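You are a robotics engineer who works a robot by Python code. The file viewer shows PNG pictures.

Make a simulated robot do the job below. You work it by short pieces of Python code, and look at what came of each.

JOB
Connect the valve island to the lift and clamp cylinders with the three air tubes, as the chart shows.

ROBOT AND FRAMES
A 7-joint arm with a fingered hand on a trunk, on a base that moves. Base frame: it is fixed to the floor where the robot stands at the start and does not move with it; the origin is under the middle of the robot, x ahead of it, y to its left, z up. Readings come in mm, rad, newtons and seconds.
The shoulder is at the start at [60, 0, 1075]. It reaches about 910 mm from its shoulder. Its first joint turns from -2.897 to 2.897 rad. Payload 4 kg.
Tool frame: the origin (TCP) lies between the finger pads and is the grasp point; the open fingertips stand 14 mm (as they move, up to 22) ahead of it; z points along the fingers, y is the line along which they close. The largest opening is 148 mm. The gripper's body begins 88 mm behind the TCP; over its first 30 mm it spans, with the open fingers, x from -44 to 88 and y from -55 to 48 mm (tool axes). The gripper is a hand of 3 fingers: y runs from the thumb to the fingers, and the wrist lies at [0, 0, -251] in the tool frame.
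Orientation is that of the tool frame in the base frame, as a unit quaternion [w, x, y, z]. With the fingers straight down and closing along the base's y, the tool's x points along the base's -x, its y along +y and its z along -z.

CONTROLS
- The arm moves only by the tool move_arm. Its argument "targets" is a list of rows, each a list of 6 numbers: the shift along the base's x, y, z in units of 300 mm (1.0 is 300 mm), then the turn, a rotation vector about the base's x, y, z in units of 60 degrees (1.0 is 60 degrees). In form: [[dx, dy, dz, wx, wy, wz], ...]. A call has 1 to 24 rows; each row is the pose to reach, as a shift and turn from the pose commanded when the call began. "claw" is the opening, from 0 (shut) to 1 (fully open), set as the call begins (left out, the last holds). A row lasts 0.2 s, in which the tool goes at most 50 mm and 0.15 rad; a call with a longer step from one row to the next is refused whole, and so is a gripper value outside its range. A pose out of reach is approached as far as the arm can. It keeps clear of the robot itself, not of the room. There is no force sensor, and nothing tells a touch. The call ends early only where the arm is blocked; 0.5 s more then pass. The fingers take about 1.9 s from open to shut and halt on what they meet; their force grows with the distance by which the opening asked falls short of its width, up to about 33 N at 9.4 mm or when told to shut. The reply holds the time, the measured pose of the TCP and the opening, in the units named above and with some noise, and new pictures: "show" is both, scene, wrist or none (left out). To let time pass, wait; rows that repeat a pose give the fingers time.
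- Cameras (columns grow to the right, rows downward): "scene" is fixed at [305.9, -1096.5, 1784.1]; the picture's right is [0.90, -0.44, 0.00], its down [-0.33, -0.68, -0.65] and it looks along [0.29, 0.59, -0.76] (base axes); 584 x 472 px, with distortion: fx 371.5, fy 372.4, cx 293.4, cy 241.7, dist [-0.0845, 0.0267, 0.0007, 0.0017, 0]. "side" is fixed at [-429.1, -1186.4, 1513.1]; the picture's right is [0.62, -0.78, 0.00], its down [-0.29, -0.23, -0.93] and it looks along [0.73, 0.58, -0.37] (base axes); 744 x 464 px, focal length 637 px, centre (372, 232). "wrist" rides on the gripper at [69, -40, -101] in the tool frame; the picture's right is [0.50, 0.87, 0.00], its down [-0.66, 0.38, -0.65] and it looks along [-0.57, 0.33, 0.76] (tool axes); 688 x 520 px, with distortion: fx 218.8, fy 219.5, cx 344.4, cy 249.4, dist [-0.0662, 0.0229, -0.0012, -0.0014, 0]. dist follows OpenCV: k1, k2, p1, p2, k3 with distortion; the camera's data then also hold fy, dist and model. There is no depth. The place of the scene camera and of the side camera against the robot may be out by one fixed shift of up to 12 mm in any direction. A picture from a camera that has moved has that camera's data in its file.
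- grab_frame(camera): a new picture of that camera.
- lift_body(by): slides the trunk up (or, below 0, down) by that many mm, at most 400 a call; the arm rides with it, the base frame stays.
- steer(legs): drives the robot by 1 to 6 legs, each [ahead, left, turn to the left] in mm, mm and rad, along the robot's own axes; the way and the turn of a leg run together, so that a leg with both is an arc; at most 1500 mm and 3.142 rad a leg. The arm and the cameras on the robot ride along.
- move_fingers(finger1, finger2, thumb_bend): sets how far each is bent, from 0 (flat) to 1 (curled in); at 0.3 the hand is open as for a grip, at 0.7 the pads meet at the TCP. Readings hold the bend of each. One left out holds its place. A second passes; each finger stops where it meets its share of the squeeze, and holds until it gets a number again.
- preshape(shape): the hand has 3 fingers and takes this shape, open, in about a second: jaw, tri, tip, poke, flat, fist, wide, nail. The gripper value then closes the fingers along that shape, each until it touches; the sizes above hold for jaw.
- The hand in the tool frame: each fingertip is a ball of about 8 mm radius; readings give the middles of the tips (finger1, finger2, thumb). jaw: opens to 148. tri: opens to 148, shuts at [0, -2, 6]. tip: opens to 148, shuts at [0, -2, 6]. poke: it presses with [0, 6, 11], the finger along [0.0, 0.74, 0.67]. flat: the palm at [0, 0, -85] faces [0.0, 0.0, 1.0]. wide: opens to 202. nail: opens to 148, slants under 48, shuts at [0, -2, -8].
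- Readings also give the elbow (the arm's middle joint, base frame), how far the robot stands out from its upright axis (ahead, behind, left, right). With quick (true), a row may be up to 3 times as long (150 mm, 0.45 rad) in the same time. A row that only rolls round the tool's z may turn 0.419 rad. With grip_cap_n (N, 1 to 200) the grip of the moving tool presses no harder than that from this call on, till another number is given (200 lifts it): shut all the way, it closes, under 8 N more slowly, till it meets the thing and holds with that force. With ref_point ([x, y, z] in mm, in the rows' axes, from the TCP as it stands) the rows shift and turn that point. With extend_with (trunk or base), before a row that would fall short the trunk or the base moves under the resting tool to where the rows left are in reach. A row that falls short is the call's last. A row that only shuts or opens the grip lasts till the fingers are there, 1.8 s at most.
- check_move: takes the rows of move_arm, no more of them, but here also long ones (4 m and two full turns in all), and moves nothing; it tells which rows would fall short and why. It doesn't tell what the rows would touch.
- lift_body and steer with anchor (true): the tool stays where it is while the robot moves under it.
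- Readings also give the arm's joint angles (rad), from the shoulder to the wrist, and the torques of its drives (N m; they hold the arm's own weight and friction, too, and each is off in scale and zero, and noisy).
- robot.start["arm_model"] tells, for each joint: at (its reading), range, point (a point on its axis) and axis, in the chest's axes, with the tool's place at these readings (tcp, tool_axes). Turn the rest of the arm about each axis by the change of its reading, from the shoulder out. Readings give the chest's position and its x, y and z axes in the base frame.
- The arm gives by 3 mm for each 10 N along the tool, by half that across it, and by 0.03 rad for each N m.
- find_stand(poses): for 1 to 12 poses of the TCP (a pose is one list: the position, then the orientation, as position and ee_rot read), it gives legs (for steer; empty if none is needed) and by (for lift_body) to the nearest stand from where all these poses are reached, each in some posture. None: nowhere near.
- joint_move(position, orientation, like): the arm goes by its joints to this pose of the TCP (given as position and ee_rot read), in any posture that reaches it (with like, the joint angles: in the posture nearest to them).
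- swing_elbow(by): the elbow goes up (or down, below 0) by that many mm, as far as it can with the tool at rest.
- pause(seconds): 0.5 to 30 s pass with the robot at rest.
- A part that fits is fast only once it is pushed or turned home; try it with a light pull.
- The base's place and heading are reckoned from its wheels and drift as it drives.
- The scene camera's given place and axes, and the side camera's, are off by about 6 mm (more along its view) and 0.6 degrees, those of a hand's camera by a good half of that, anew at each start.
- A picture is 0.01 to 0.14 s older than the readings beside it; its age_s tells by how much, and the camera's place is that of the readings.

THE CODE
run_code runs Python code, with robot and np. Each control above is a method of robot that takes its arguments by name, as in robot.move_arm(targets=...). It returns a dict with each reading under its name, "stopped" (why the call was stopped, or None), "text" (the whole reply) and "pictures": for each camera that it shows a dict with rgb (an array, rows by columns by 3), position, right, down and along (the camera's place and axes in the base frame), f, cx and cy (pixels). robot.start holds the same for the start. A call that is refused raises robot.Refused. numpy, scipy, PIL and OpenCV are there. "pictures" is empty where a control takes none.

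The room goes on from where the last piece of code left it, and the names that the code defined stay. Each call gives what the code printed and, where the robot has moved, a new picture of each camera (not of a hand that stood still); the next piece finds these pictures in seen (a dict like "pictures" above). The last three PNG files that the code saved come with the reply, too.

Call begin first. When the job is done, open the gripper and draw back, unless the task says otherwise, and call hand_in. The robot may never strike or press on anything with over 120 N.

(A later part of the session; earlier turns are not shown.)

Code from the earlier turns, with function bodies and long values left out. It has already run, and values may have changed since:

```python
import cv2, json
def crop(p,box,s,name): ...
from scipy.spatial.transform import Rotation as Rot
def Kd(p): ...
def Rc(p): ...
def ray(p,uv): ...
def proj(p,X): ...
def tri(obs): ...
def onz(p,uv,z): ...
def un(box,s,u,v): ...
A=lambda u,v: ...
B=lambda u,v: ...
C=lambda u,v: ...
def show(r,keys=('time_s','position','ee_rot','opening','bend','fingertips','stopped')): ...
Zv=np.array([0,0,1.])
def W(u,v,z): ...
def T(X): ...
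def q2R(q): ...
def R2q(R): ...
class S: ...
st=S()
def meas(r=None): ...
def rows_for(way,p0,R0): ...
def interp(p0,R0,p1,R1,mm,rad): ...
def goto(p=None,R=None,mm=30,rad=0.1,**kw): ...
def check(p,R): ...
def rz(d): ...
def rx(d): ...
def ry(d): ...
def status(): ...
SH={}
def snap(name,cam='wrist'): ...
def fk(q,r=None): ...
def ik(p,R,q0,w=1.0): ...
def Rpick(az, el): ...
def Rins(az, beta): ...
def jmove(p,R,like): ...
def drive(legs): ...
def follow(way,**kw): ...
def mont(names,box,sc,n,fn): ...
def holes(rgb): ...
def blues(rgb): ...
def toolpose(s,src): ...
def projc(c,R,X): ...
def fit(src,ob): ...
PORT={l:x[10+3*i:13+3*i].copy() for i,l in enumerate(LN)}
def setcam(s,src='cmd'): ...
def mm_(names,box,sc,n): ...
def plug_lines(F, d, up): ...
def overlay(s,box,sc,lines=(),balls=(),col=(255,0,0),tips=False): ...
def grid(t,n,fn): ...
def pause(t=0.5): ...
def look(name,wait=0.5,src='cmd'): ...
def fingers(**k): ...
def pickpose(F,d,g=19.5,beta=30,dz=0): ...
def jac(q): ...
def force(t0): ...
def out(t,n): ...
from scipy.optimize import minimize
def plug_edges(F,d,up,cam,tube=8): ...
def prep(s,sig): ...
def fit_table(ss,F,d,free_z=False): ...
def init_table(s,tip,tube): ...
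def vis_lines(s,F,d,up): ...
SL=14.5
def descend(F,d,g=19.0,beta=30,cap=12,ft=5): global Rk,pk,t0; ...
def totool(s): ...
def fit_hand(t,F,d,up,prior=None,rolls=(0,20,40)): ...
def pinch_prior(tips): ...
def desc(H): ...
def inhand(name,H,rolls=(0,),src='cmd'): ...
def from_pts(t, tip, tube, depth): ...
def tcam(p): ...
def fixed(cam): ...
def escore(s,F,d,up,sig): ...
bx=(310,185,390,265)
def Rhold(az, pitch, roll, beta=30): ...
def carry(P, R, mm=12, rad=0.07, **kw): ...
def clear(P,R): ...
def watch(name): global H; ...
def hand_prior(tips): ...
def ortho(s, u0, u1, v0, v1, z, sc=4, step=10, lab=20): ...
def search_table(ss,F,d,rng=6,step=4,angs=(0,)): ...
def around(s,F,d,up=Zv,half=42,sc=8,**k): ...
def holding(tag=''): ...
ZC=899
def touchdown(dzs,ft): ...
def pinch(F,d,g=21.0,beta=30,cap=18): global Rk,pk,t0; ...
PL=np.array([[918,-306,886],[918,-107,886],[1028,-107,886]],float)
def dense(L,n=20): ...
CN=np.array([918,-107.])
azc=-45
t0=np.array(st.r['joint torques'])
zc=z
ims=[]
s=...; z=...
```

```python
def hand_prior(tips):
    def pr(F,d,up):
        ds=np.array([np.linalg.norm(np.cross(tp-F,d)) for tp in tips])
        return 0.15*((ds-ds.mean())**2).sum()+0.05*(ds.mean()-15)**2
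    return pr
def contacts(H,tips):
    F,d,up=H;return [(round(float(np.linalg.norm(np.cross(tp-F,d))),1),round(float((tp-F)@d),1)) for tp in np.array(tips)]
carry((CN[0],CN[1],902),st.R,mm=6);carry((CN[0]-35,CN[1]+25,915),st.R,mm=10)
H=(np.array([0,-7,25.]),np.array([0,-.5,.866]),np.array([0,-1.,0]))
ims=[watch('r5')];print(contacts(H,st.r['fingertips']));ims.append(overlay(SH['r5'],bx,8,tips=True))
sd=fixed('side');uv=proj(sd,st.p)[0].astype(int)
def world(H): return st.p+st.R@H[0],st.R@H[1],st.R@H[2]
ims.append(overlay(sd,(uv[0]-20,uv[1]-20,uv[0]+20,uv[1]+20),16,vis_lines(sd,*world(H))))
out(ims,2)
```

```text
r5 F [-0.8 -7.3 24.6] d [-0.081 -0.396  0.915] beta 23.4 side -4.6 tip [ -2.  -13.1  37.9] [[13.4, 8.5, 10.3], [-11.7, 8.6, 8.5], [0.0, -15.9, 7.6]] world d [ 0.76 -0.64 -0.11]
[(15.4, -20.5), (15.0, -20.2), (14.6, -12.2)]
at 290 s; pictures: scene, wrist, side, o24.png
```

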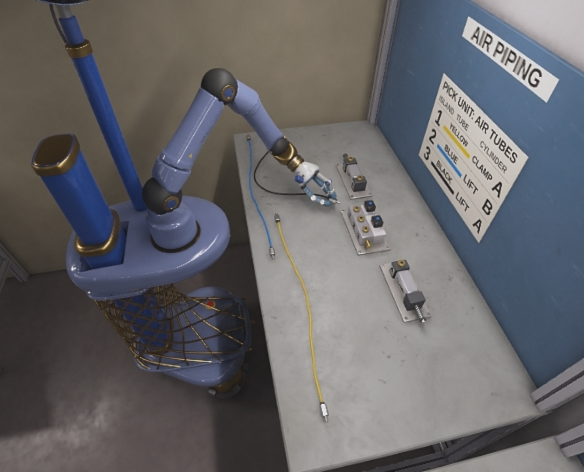

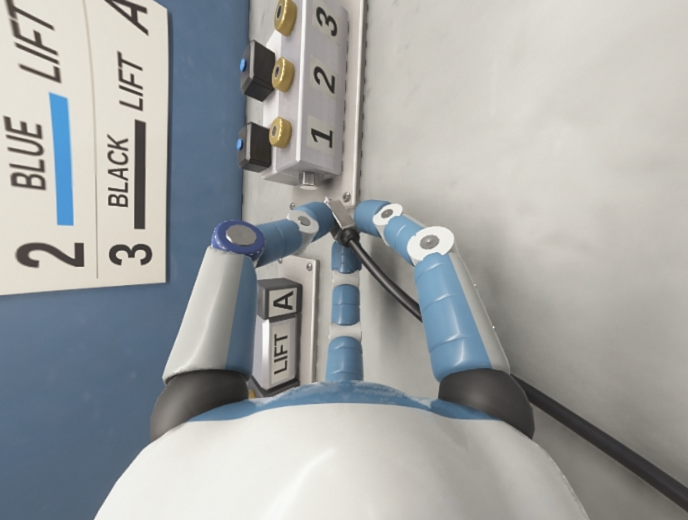

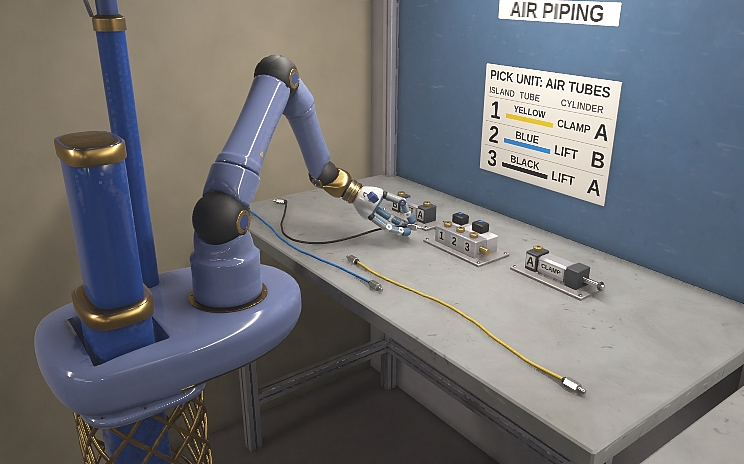

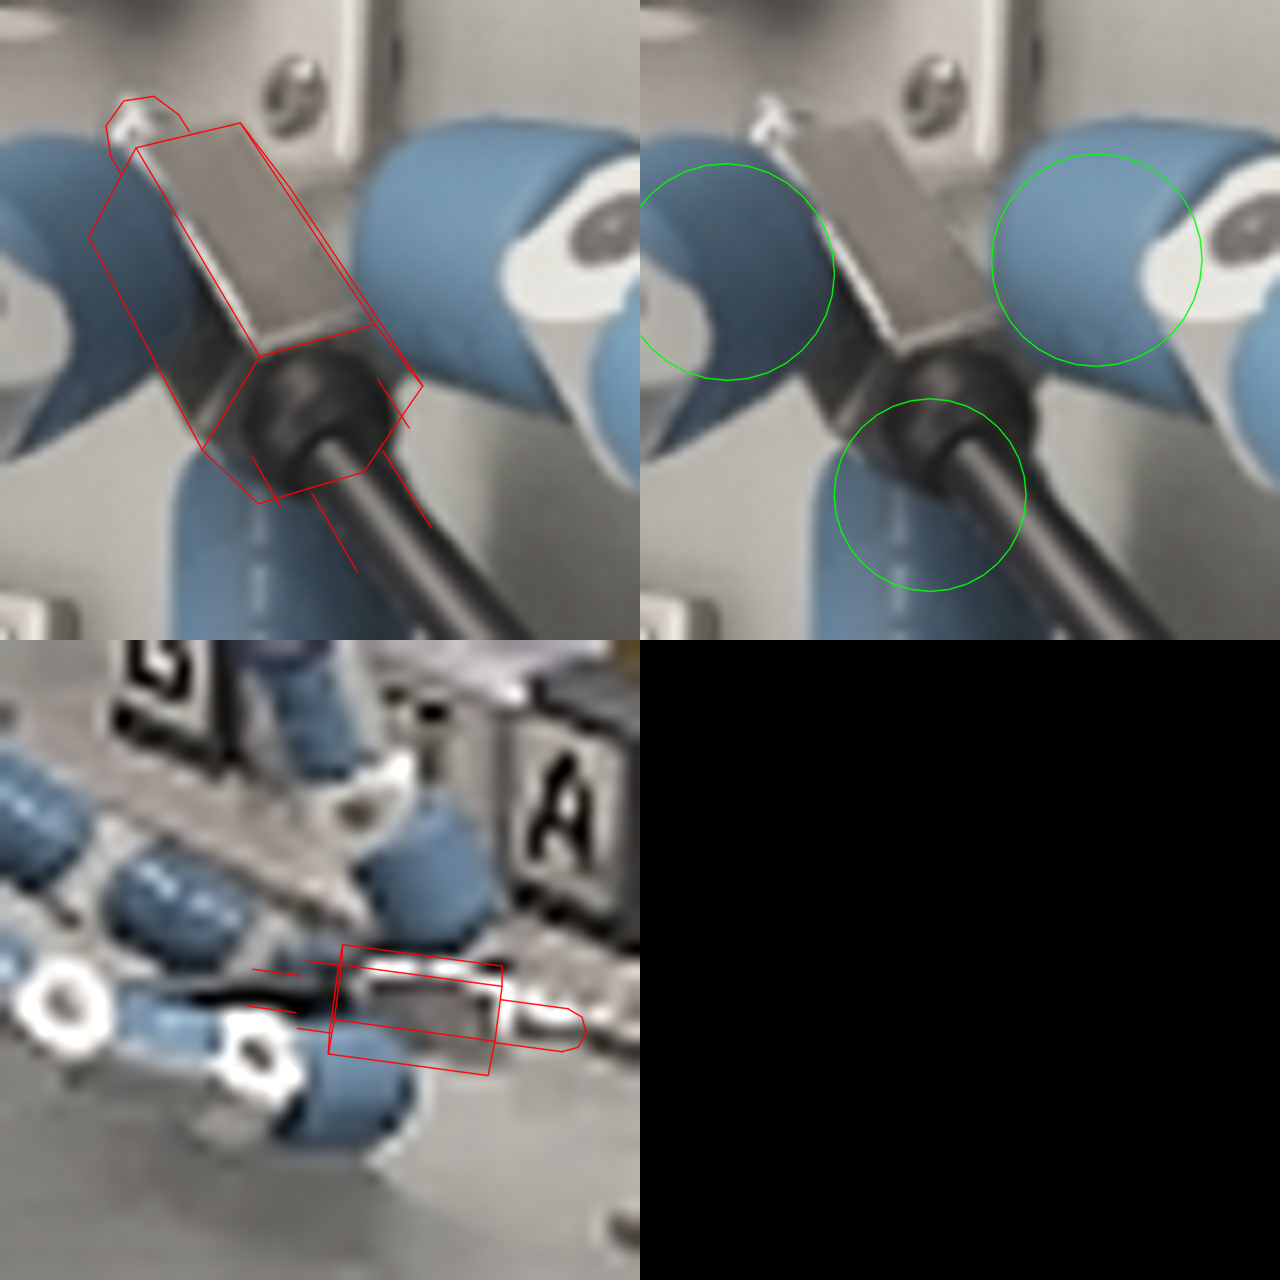

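```python
def align(a,b):
    a=a/np.linalg.norm(a);b=b/np.linalg.norm(b);w=np.cross(a,b);s_=np.linalg.norm(w)
    return np.eye(3) if s_<1e-9 else Rot.from_rotvec(w/s_*np.arctan2(s_,a@b)).as_matrix()
def Rup(H,az):
    R=Rins(az,25); return align(R@H[1],-Zv)@R
def slerp(R0,R1,f): return Rot.from_rotvec(Rot.from_matrix(R1@R0.T).as_rotvec()*f).as_matrix()@R0
R0=st.R.copy();R1=Rup(H,240);ims=[]
carry((870,-110,955),slerp(R0,R1,0.15))
carry((870,-170,990),slerp(R0,R1,0.55));ims.append(watch('r6'));print(contacts(H,st.r['fingertips']))
carry((890,-240,1005),R1);ims.append(watch('r7'));print(contacts(H,st.r['fingertips']))
def sideview(H,half=20,sc=16,cam='side'):
    sd=fixed(cam);w=world(H);uv=proj(sd,w[0])[0].astype(int);b=(uv[0]-half,uv[1]-half,uv[0]+half,uv[1]+half)
    return [overlay(sd,b,sc,vis_lines(sd,*w)),overlay(sd,b,sc)]
out(ims+sideview(H),2);status()
```

```text
r6 F [ 0.7 -5.4 24.3] d [-0.051 -0.302  0.952] beta 17.6 side -2.9 tip [-0.1 -9.7 38.1] [[13.0, 9.1, 10.6], [-11.1, 8.5, 8.3], [0.0, -15.9, 7.6]] world d [ 0.25 -0.5  -0.83]
[(14.9, -18.0), (15.3, -18.8), (15.1, -12.7)]
r7 F [ 0.8 -6.5 25.7] d [-0.036 -0.385  0.922] beta 22.7 side -2.0 tip [  0.3 -12.1  39. ] [[13.0, 9.1, 10.6], [-10.4, 8.6, 10.6], [0.3, -14.4, 7.2]] world d [-0.03  0.03 -1.  ]
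[(14.4, -20.4), (14.4, -19.3), (14.4, -14.0)]
t 298.3 p [ 883.8 -250.7 1009.5] err [-0.7  0.5  0.6] rot err deg [-0.21 -0.28  0.27] 
 q [0.574, 0.621, 0.257, 1.367, 0.288, 1.19, -1.511] elbow [ 556. -247. 1331.] 
 open 12.7 [0.64, 0.65, 0.67] [[13.0, 9.1, 10.6], [-10.4, 8.6, 10.6], [0.3, -14.4, 7.2]]
at 298 s; pictures: scene, wrist, side, o25.png
```

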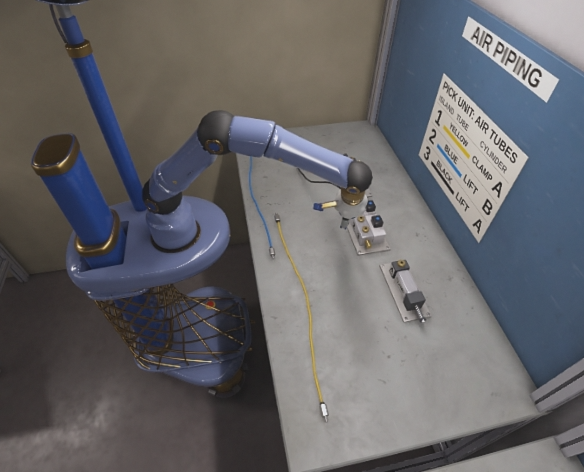

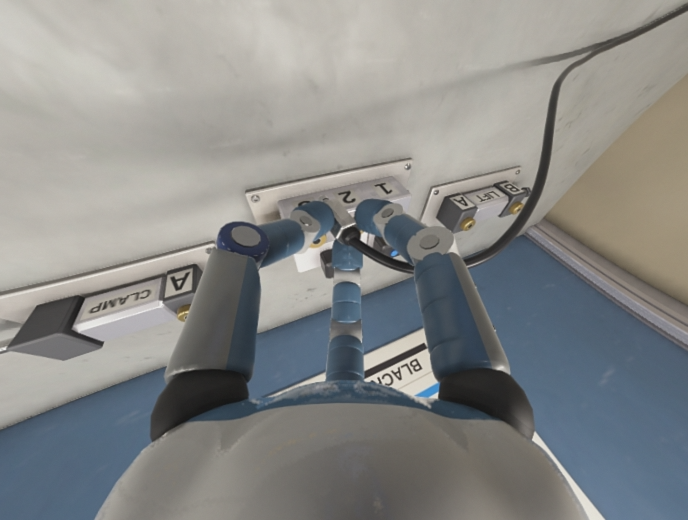

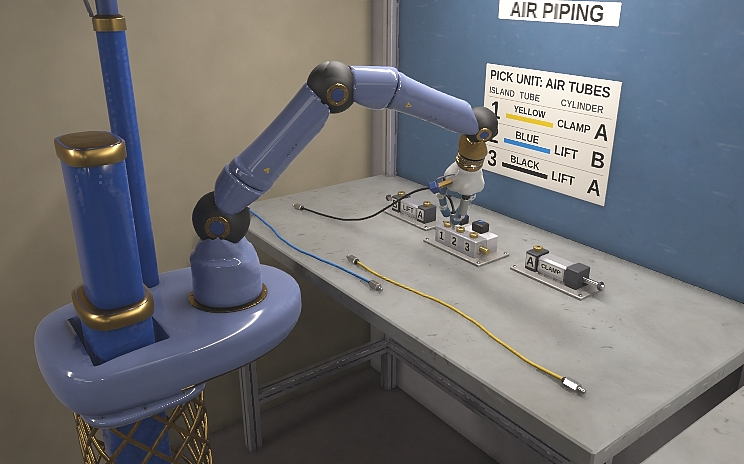

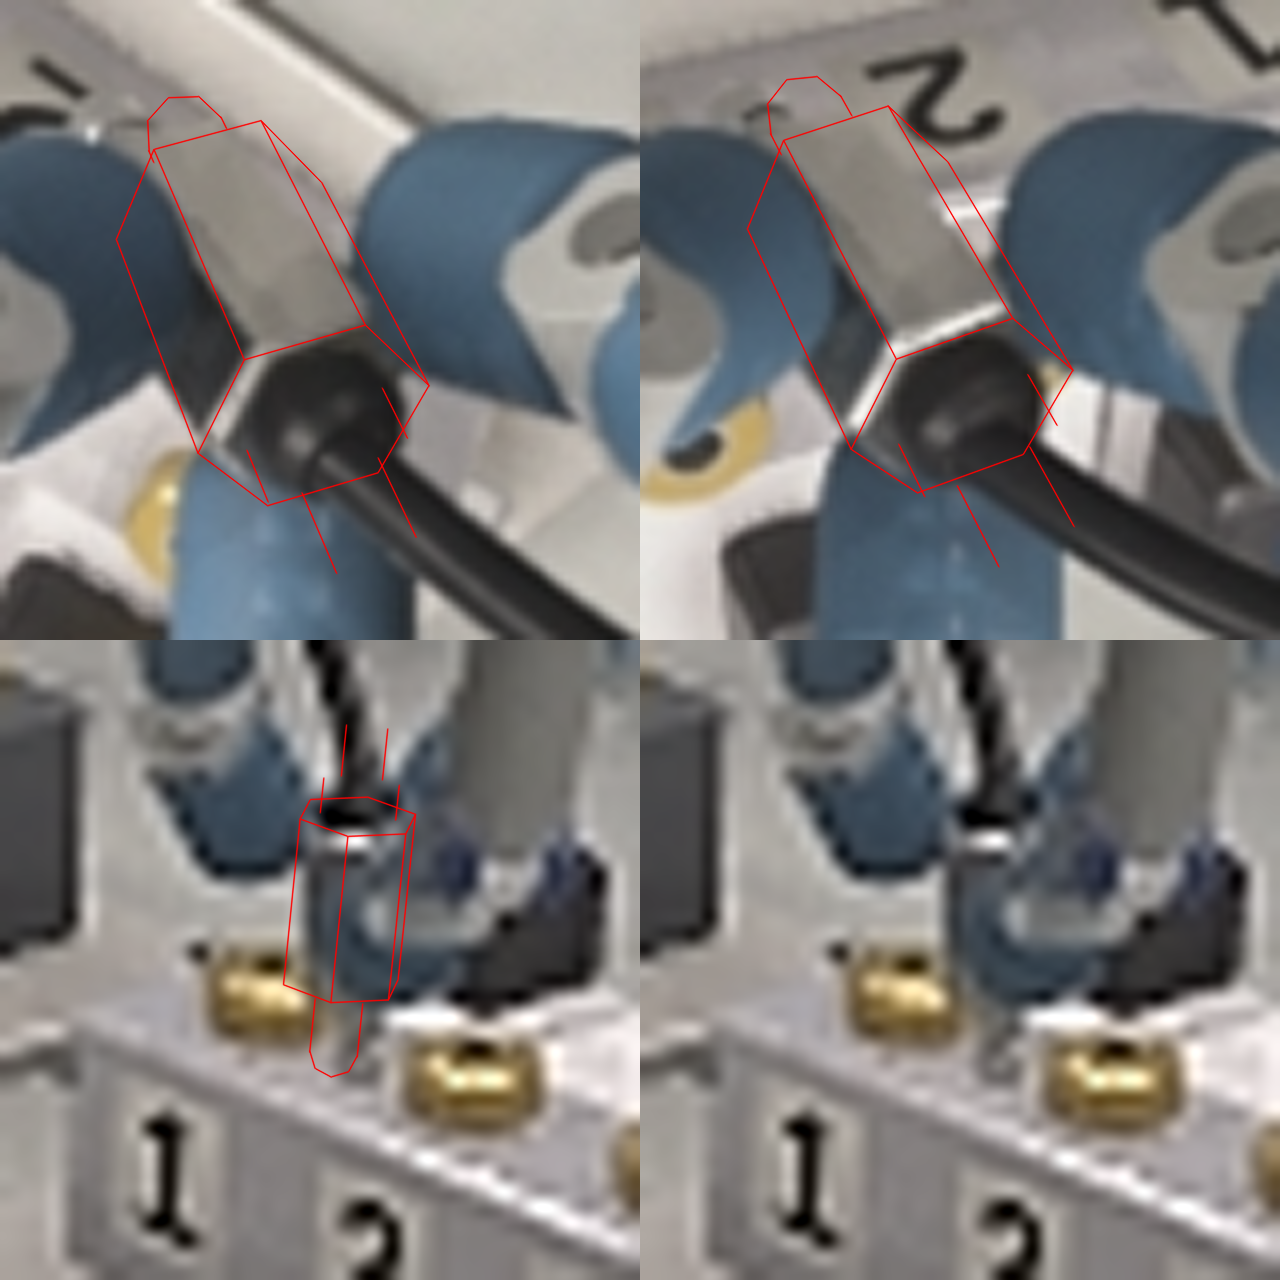

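```python
_pe=plug_edges
def plug_edges(F,d,up,cam,tube=2.5): return _pe(F,d,up,cam,tube)
def fit_multi(ts,H,prior=None,wts=None,starts=((0,0,0),)):
    F,d,up=H;up=up-d*(up@d);up/=np.linalg.norm(up);c0=F-d*13;wts=wts or [1]*len(ts);best=None
    def un_(x):
        R=Rot.from_rotvec(x[3:]/12).as_matrix();dd=R@d;return c0+x[:3]+dd*13,dd,R@up
    for s0 in starts:
        x=np.r_[0,0,0,np.radians(s0)*12]
        for sig in(1.3,0.7):
            f=lambda x:-sum(w*escore(t,*un_(x),sig) for w,t in zip(wts,ts))/sum(wts)+(prior(*un_(x)) if prior else 0)
            o=minimize(f,x,method='Nelder-Mead',options=dict(initial_simplex=np.vstack([x,x+np.eye(6)*sig*.6]),xatol=.03,fatol=1e-3));x=o.x
        print('  ',round(-o.fun,2),desc(un_(x)))
        if best is None or o.fun<best[0]: best=(o.fun,un_(x))
    return best[1]
def fixed_tool(cam):
    s=fixed(cam);t=dict(s);t['position']=st.R.T@(s['position']-st.p)
    for k in('right','down','along'): t[k]=st.R.T@s[k]
    t['cmd']=(np.zeros(3),np.eye(3));return t
def tview(t,H,half=20,sc=16,lines=True):
    uv=proj(t,H[0]-H[1]*6)[0].astype(int);b=(uv[0]-half,uv[1]-half,uv[0]+half,uv[1]+half);return overlay(t,b,sc,vis_lines(t,*H) if lines else ())
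TS=[];SS=[]
for P in((840,-270,965),(810,-300,975)):
    carry(P,st.R);TS.append(totool(look('tmp')));SS.append(fixed_tool('side'));print(st.r['fingertips'])
H=fit_multi(TS,H,hand_prior(TS[-1]['tips']),starts=((0,0,0),(6,0,0),(-6,0,0),(0,6,0),(0,-6,0)))
print(contacts(H,st.r['fingertips']))
out([tview(TS[0],H,30,10),tview(TS[1],H,30,10),tview(TS[1],H,30,10,False),tview(SS[0],H,15,20),tview(SS[1],H,15,20),tview(SS[1],H,15,20,False)],3)
```

```text
[[13.0, 9.1, 10.6], [-10.4, 8.6, 10.6], [0.3, -14.4, 7.2]]
[[13.0, 9.1, 10.6], [-10.4, 8.6, 10.6], [0.3, -14.4, 7.2]]
   9.44 F [-1.2 -9.4 25.5] d [-0.099 -0.515  0.851] beta 31.2 side -5.7 tip [ -2.6 -16.9  37.8]
   9.44 F [-1.2 -9.4 25.6] d [-0.098 -0.517  0.85 ] beta 31.3 side -5.6 tip [ -2.6 -16.9  37.9]
   9.43 F [-1.1 -9.4 25.6] d [-0.095 -0.518  0.85 ] beta 31.4 side -5.5 tip [ -2.5 -17.   37.9]
   9.44 F [-1.2 -9.4 25.5] d [-0.099 -0.515  0.851] beta 31.2 side -5.7 tip [ -2.6 -16.9  37.8]
   9.44 F [-1.2 -9.4 25.5] d [-0.098 -0.515  0.851] beta 31.2 side -5.6 tip [ -2.6 -16.9  37.8]
[(14.4, -23.6), (13.7, -21.0), (13.7, -13.1)]
at 303 s; pictures: scene, wrist, side, o26.png
```

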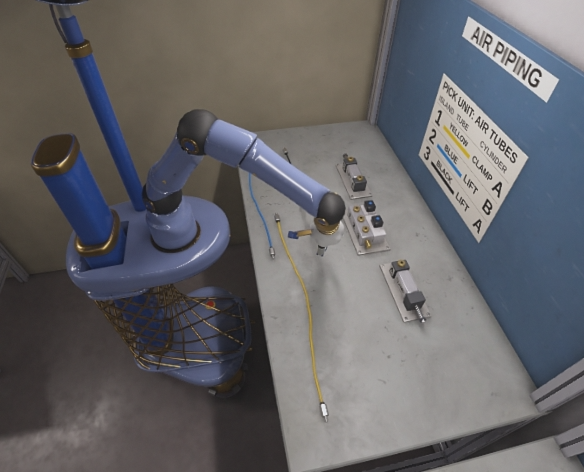

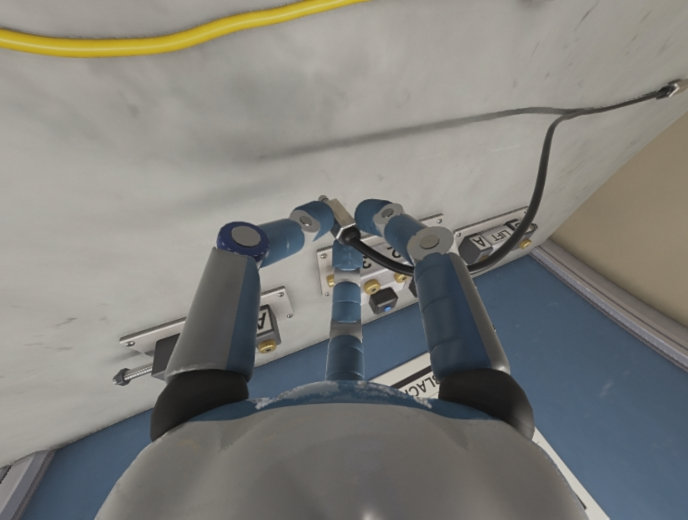

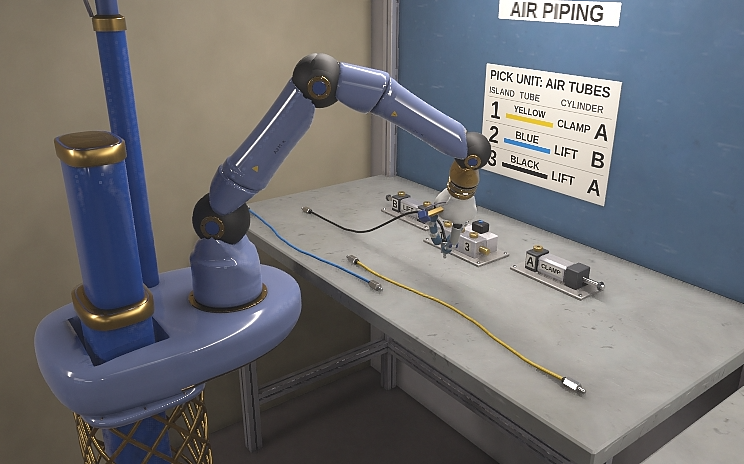

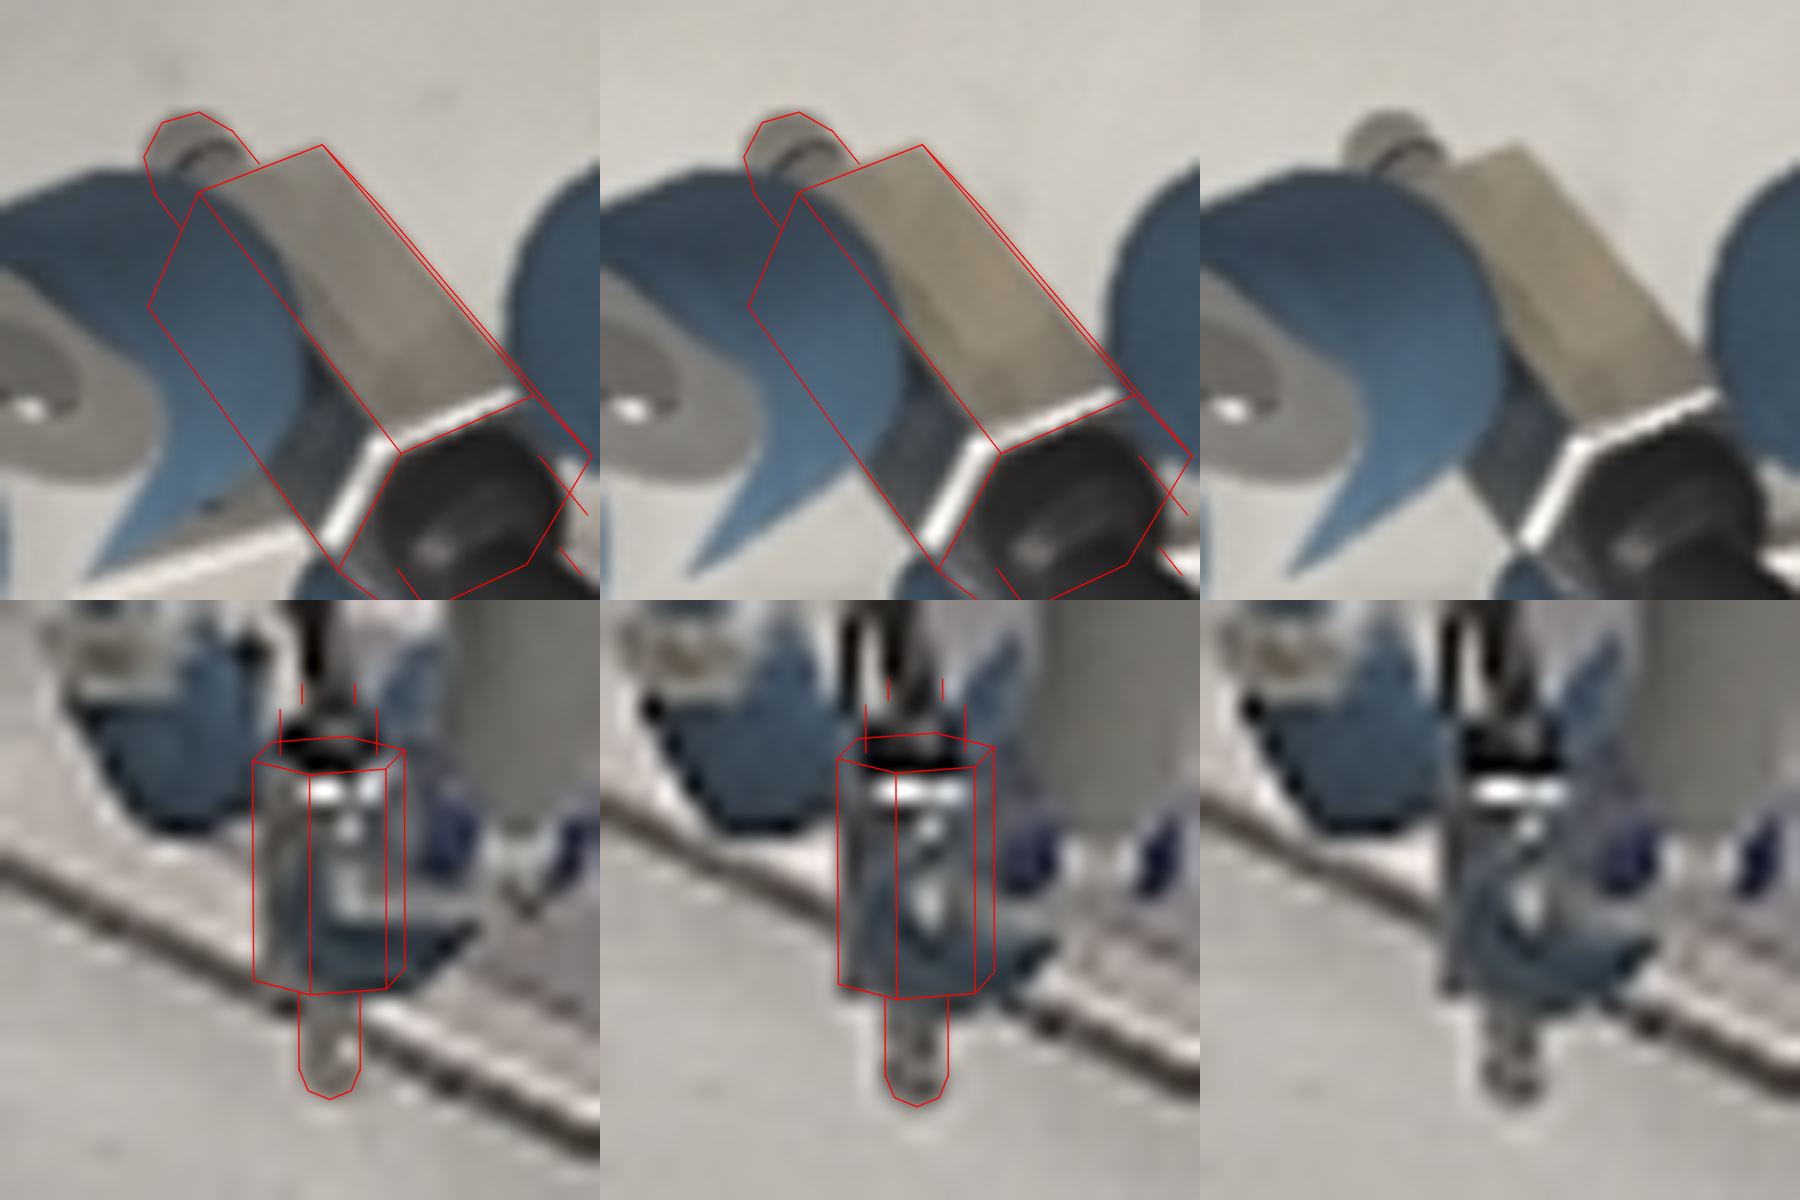

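```python
for k in('1','2','3','CA','LA','LB'): PORT[k][2]=943.5
def tip_to(X,R,H,mm=12,rad=0.07,**kw):
    c=H[0]+H[1]*SL;P0_=st.p+st.R@c
    return follow([(p-R_@c,R_) for p,R_ in interp(P0_,st.R,np.array(X,float),R,mm,rad)],**kw)
def circ(c,r,n=32): return np.array([c+r*np.array([np.cos(a),np.sin(a),0]) for a in np.linspace(0,2*np.pi,n+1)])
def portview(port,H,src='cmd',name='pv'):
    s=look(name,src=src);c=PORT[port];w=world(H);uv=proj(s,(c+w[0])/2)[0].astype(int);b=(uv[0]-37,uv[1]-37,uv[0]+38,uv[1]+38)
    L=[circ(c,11),circ(c,4)]
    sd=fixed('side');uv=proj(sd,c+[0,0,14])[0].astype(int);b2=(uv[0]-18,uv[1]-20,uv[0]+19,uv[1]+17)
    f=lambda im:cv2.resize(im,(600,600))
    return [overlay(s,b,8,L+vis_lines(s,*w)),overlay(s,b,8),f(overlay(sd,b2,16,L+vis_lines(sd,*w))),f(overlay(sd,b2,16))]
Ri=Rup(H,240);port='3'
tip_to((880,-262,975),Ri,H);tip_to(PORT[port]+[0,0,25],Ri,H);ims=portview(port,H)[:1]
tip_to(PORT[port]+[0,0,4],Ri,H,mm=6);ims+=portview(port,H);out(ims,3);status()
```

```text
t 308.7 p [ 950.7 -256.1  988.7] err [0.  1.3 0.1] rot err deg [-0.2  -0.18  0.23] 
 q [0.564, 0.88, 0.288, 1.025, 0.347, 1.288, -1.511] elbow [ 605. -274. 1266.] 
 open 12.8 [0.64, 0.65, 0.67] [[12.8, 7.9, 10.4], [-10.5, 9.1, 10.1], [-0.6, -15.9, 7.2]]
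at 309 s; pictures: scene, wrist, side, o27.png
```

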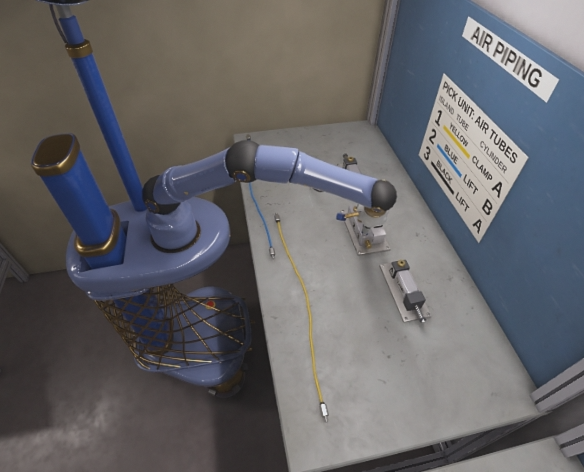

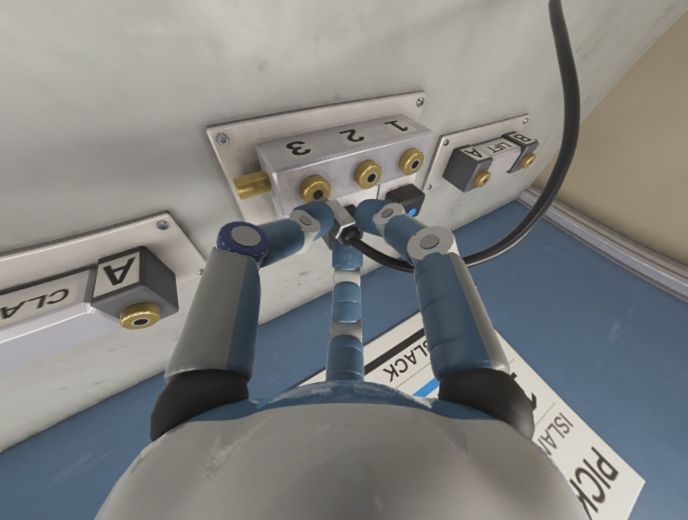

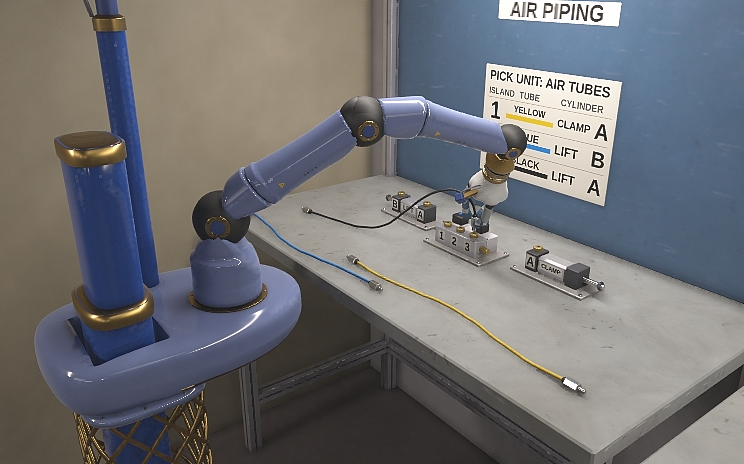

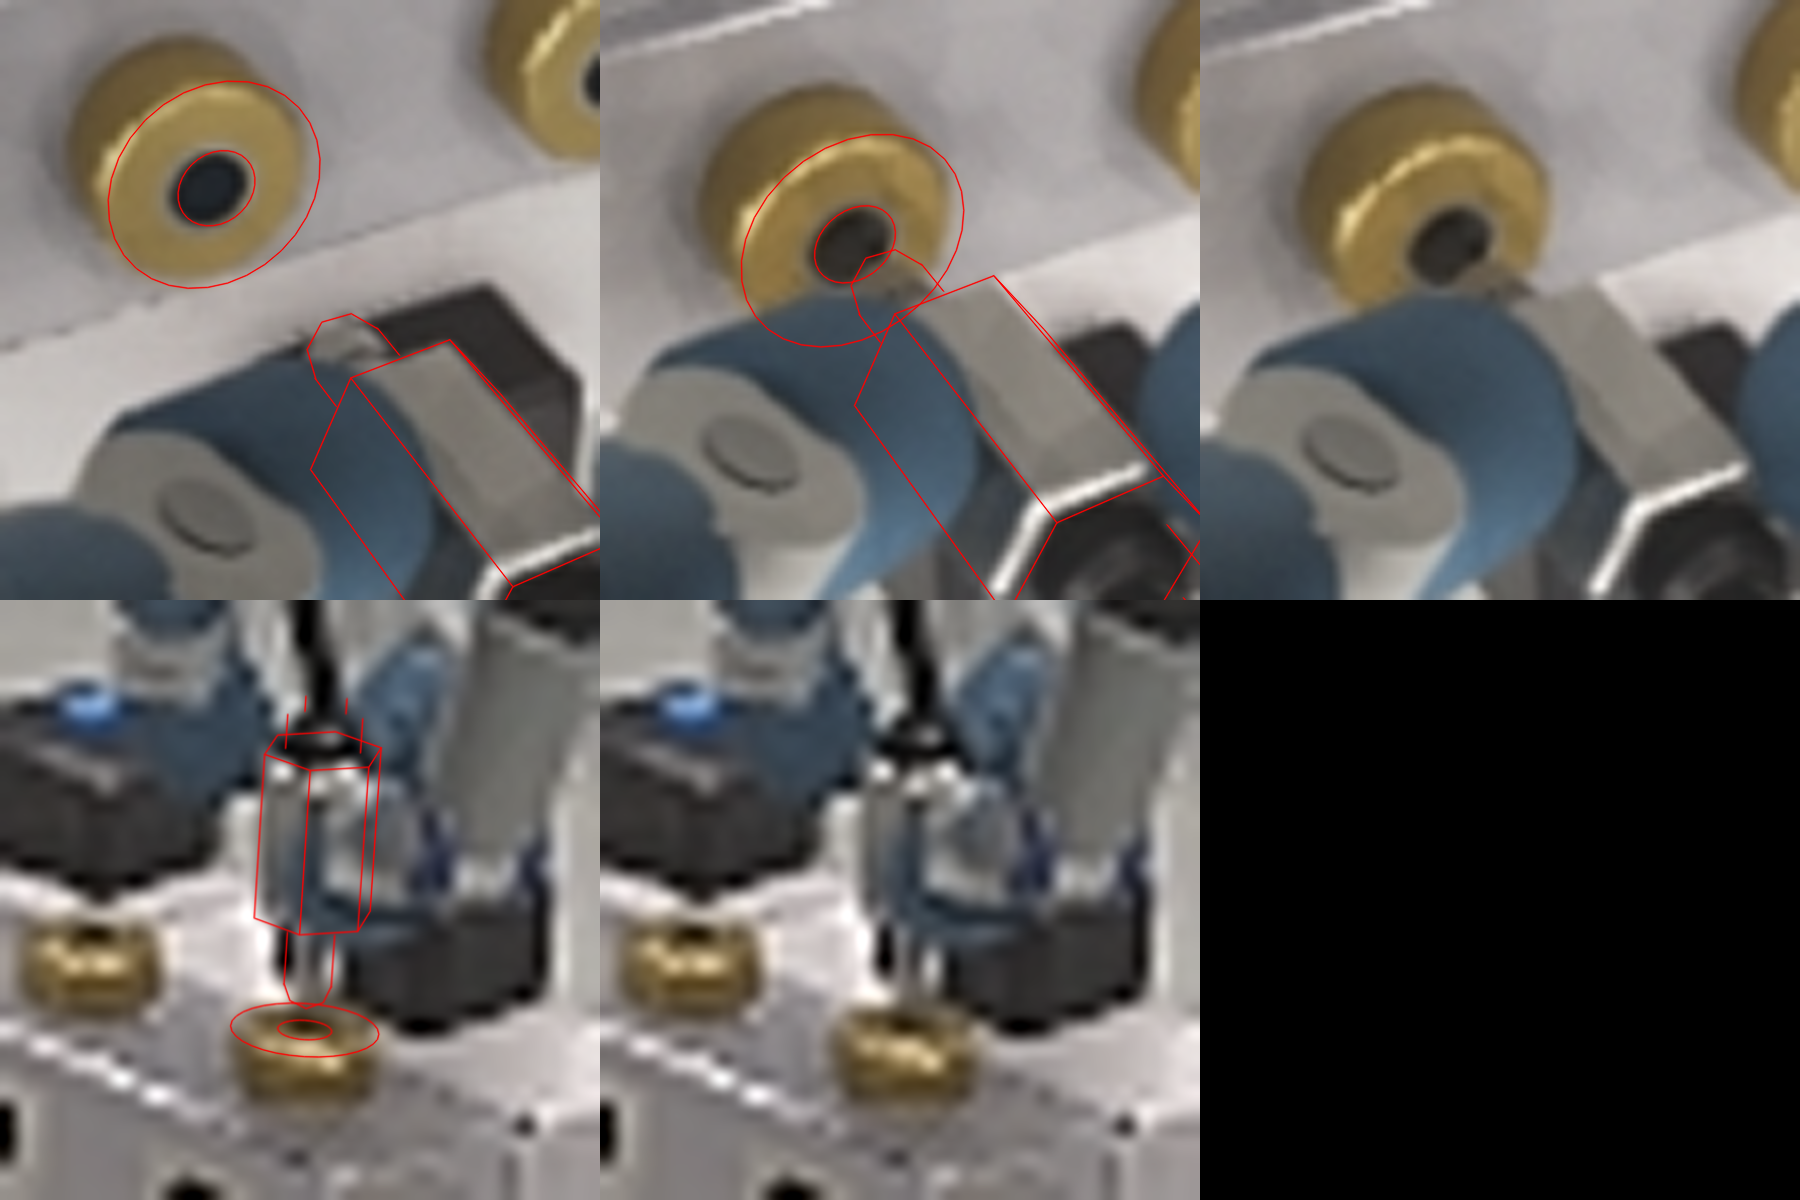

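```python
t=totool(SH['pv']);H=fit_multi([t],H,hand_prior(t['tips']));print(contacts(H,st.r['fingertips']))
Ri=Rup(H,240)
tip_to(PORT[port]+[0,0,3],Ri,H,mm=4)
def zero():
    global t0
    a=[]
    for i in range(2): pause(0.5);a.append(st.r['joint torques'])
    t0=np.mean(a,0)
zero()
aim=PORT[port].copy()
def push(depths,fmax):
    for dp in depths:
        tip_to(aim-[0,0,dp],st.R,H);pause();f=force(t0);print('depth',dp,'F',f.round(1),'err',(meas()[0]-st.p).round(1),st.r['fingertips'])
        if np.linalg.norm(f)>fmax: break
    return dp
dp=push(np.arange(-1,8.1,1),4)
out(portview(port,H),2)
```

```text
8.9 F [-1.5 -9.5 25.4] d [-0.12  -0.487  0.865] beta 29.4 side -6.9 tip [ -3.3 -16.6  37.9]
[(14.0, -23.2), (14.5, -21.2), (14.5, -12.7)]
depth -1.0 F [ 0.1  0.1 -0.3] err [1.1 1.5 0. ] [[12.8, 7.9, 10.4], [-10.5, 9.1, 10.1], [-0.6, -15.9, 7.2]]
depth 0.0 F [ 0.1 -0.1 -0.1] err [0.4 0.8 0.6] [[12.8, 7.9, 10.4], [-10.5, 9.1, 10.1], [-0.6, -15.9, 7.2]]
depth 1.0 F [-0.   0.1 -0.2] err [1.9 0.9 0.5] [[12.8, 7.9, 10.4], [-10.5, 9.1, 10.1], [-0.6, -15.9, 7.2]]
depth 2.0 F [-0.1 -0.1  0.2] err [-0.1  1.1 -0.3] [[12.8, 7.9, 10.4], [-10.5, 9.1, 10.1], [-0.6, -15.9, 7.2]]
depth 3.0 F [-0.  -0.3  0.6] err [-0.4  1.7  0.3] [[14.2, 7.6, 10.5], [-10.5, 9.1, 10.1], [-0.6, -15.9, 7.2]]
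depth 4.0 F [-0.  -0.1  1.7] err [0.2 0.7 0.1] [[13.2, 8.7, 10.3], [-10.5, 9.1, 10.1], [-0.6, -15.9, 7.2]]
depth 5.0 F [-0.1  0.1  2.4] err [-0.4  0.9  0.1] [[14.0, 9.6, 9.5], [-10.1, 10.2, 9.7], [0.0, -15.5, 6.9]]
depth 6.0 F [-0.2  0.2  2.7] err [-0.5  0.8  0.6] [[14.0, 9.6, 9.5], [-10.1, 10.2, 9.7], [0.0, -15.5, 6.9]]
depth 7.0 F [-0.3  0.3  3.3] err [-0.6 -0.8  1.3] [[14.0, 9.6, 9.5], [-10.1, 10.2, 9.7], [0.0, -15.5, 6.9]]
depth 8.0 F [-0.4  0.4  3.6] err [-1.1 -0.1  2. ] [[12.7, 8.8, 9.5], [-10.1, 10.2, 9.7], [0.0, -15.5, 6.9]]
at 321 s; pictures: scene, wrist, side, o28.png
```

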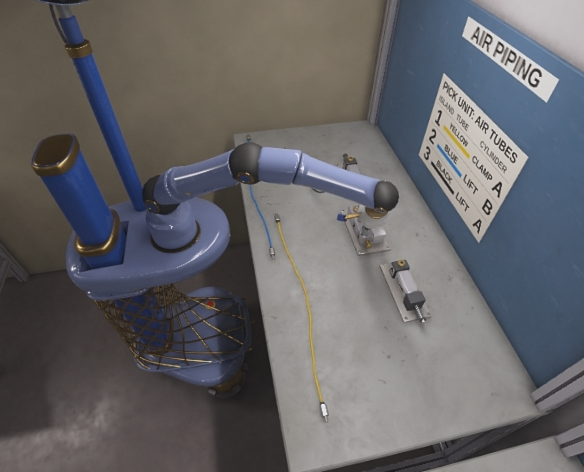

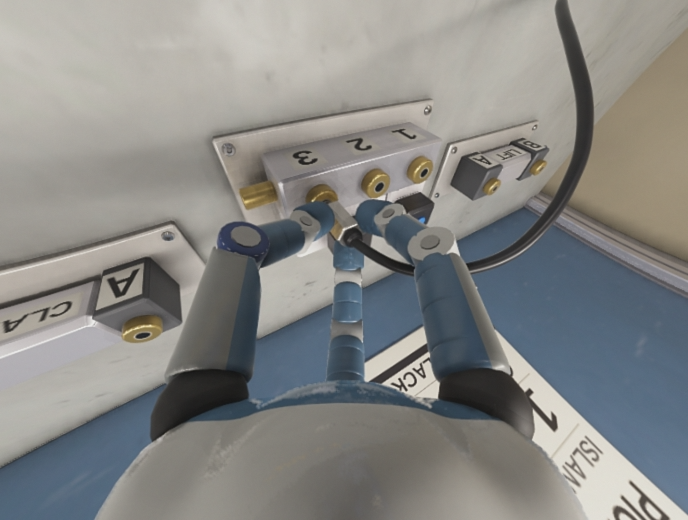

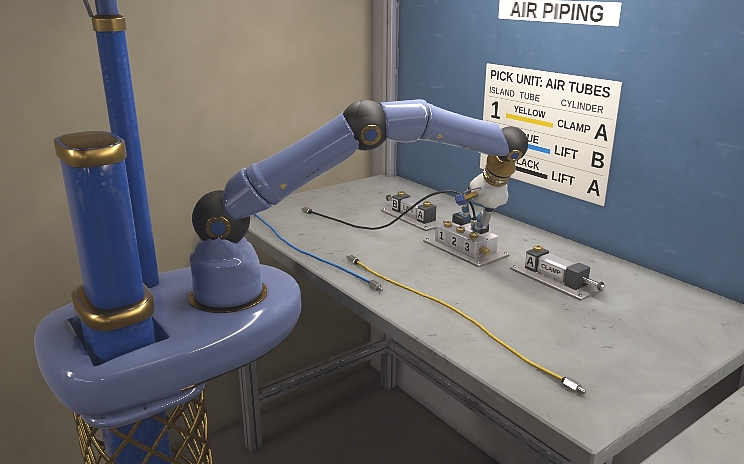

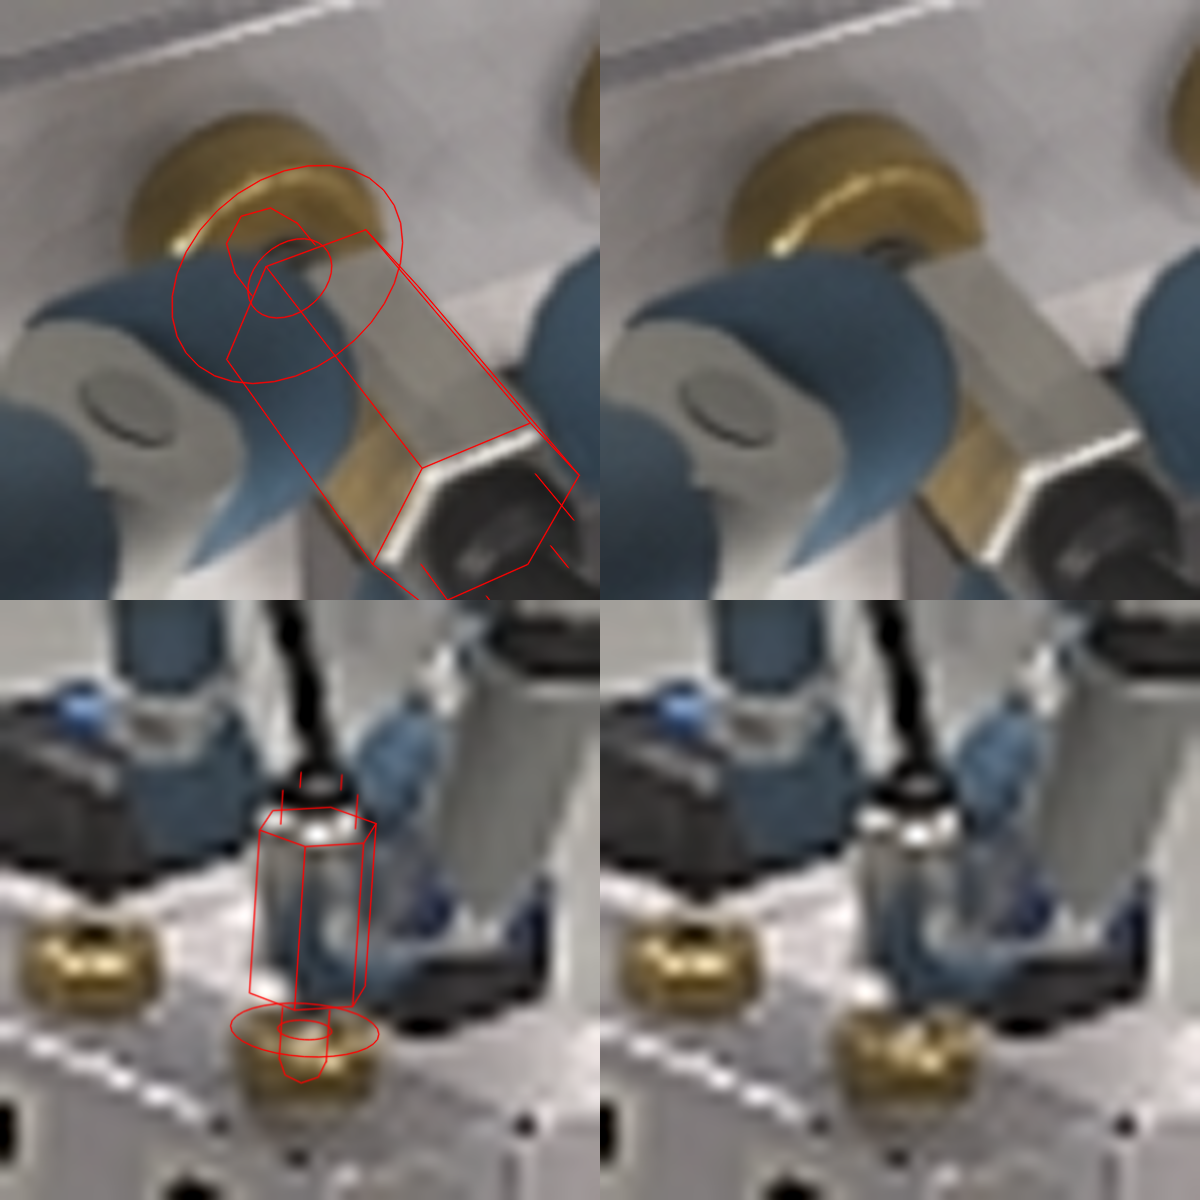

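```python
dp=push(np.arange(9,15.1,1),14)
ims=portview(port,H);out(ims,2)
```

```text
depth 9.0 F [-0.4  0.3  3.7] err [ 0.8 -0.3  2.3] [[12.7, 8.8, 9.5], [-10.1, 10.2, 9.7], [0.0, -15.5, 6.9]]
depth 10.0 F [-0.4  0.2  3.8] err [-0.1 -0.7  1.9] [[12.4, 9.5, 9.9], [-10.1, 10.2, 9.7], [0.0, -15.5, 6.9]]
depth 11.0 F [-0.3  0.2  3.6] err [-0.1  0.7  1.9] [[12.4, 9.5, 9.9], [-10.1, 10.2, 9.7], [0.0, -15.5, 6.9]]
depth 12.0 F [-0.4  0.1  3.7] err [-0.1  0.7  2.9] [[12.4, 9.5, 9.9], [-10.1, 10.2, 9.7], [0.0, -15.5, 6.9]]
depth 13.0 F [-0.4  0.   4. ] err [-1.6 -0.1  2.9] [[12.4, 9.5, 9.9], [-10.1, 10.2, 9.7], [0.0, -15.5, 6.9]]
depth 14.0 F [-0.6  0.1  4. ] err [-0.4  0.6  1.9] [[12.4, 9.5, 9.9], [-10.1, 10.2, 9.7], [0.0, -15.5, 6.9]]
depth 15.0 F [-0.6  0.   4. ] err [-0.3  0.5  2.2] [[12.4, 9.5, 9.9], [-8.3, 9.4, 9.3], [0.0, -15.5, 6.9]]
at 328 s; pictures: scene, wrist, side, o29.png
```

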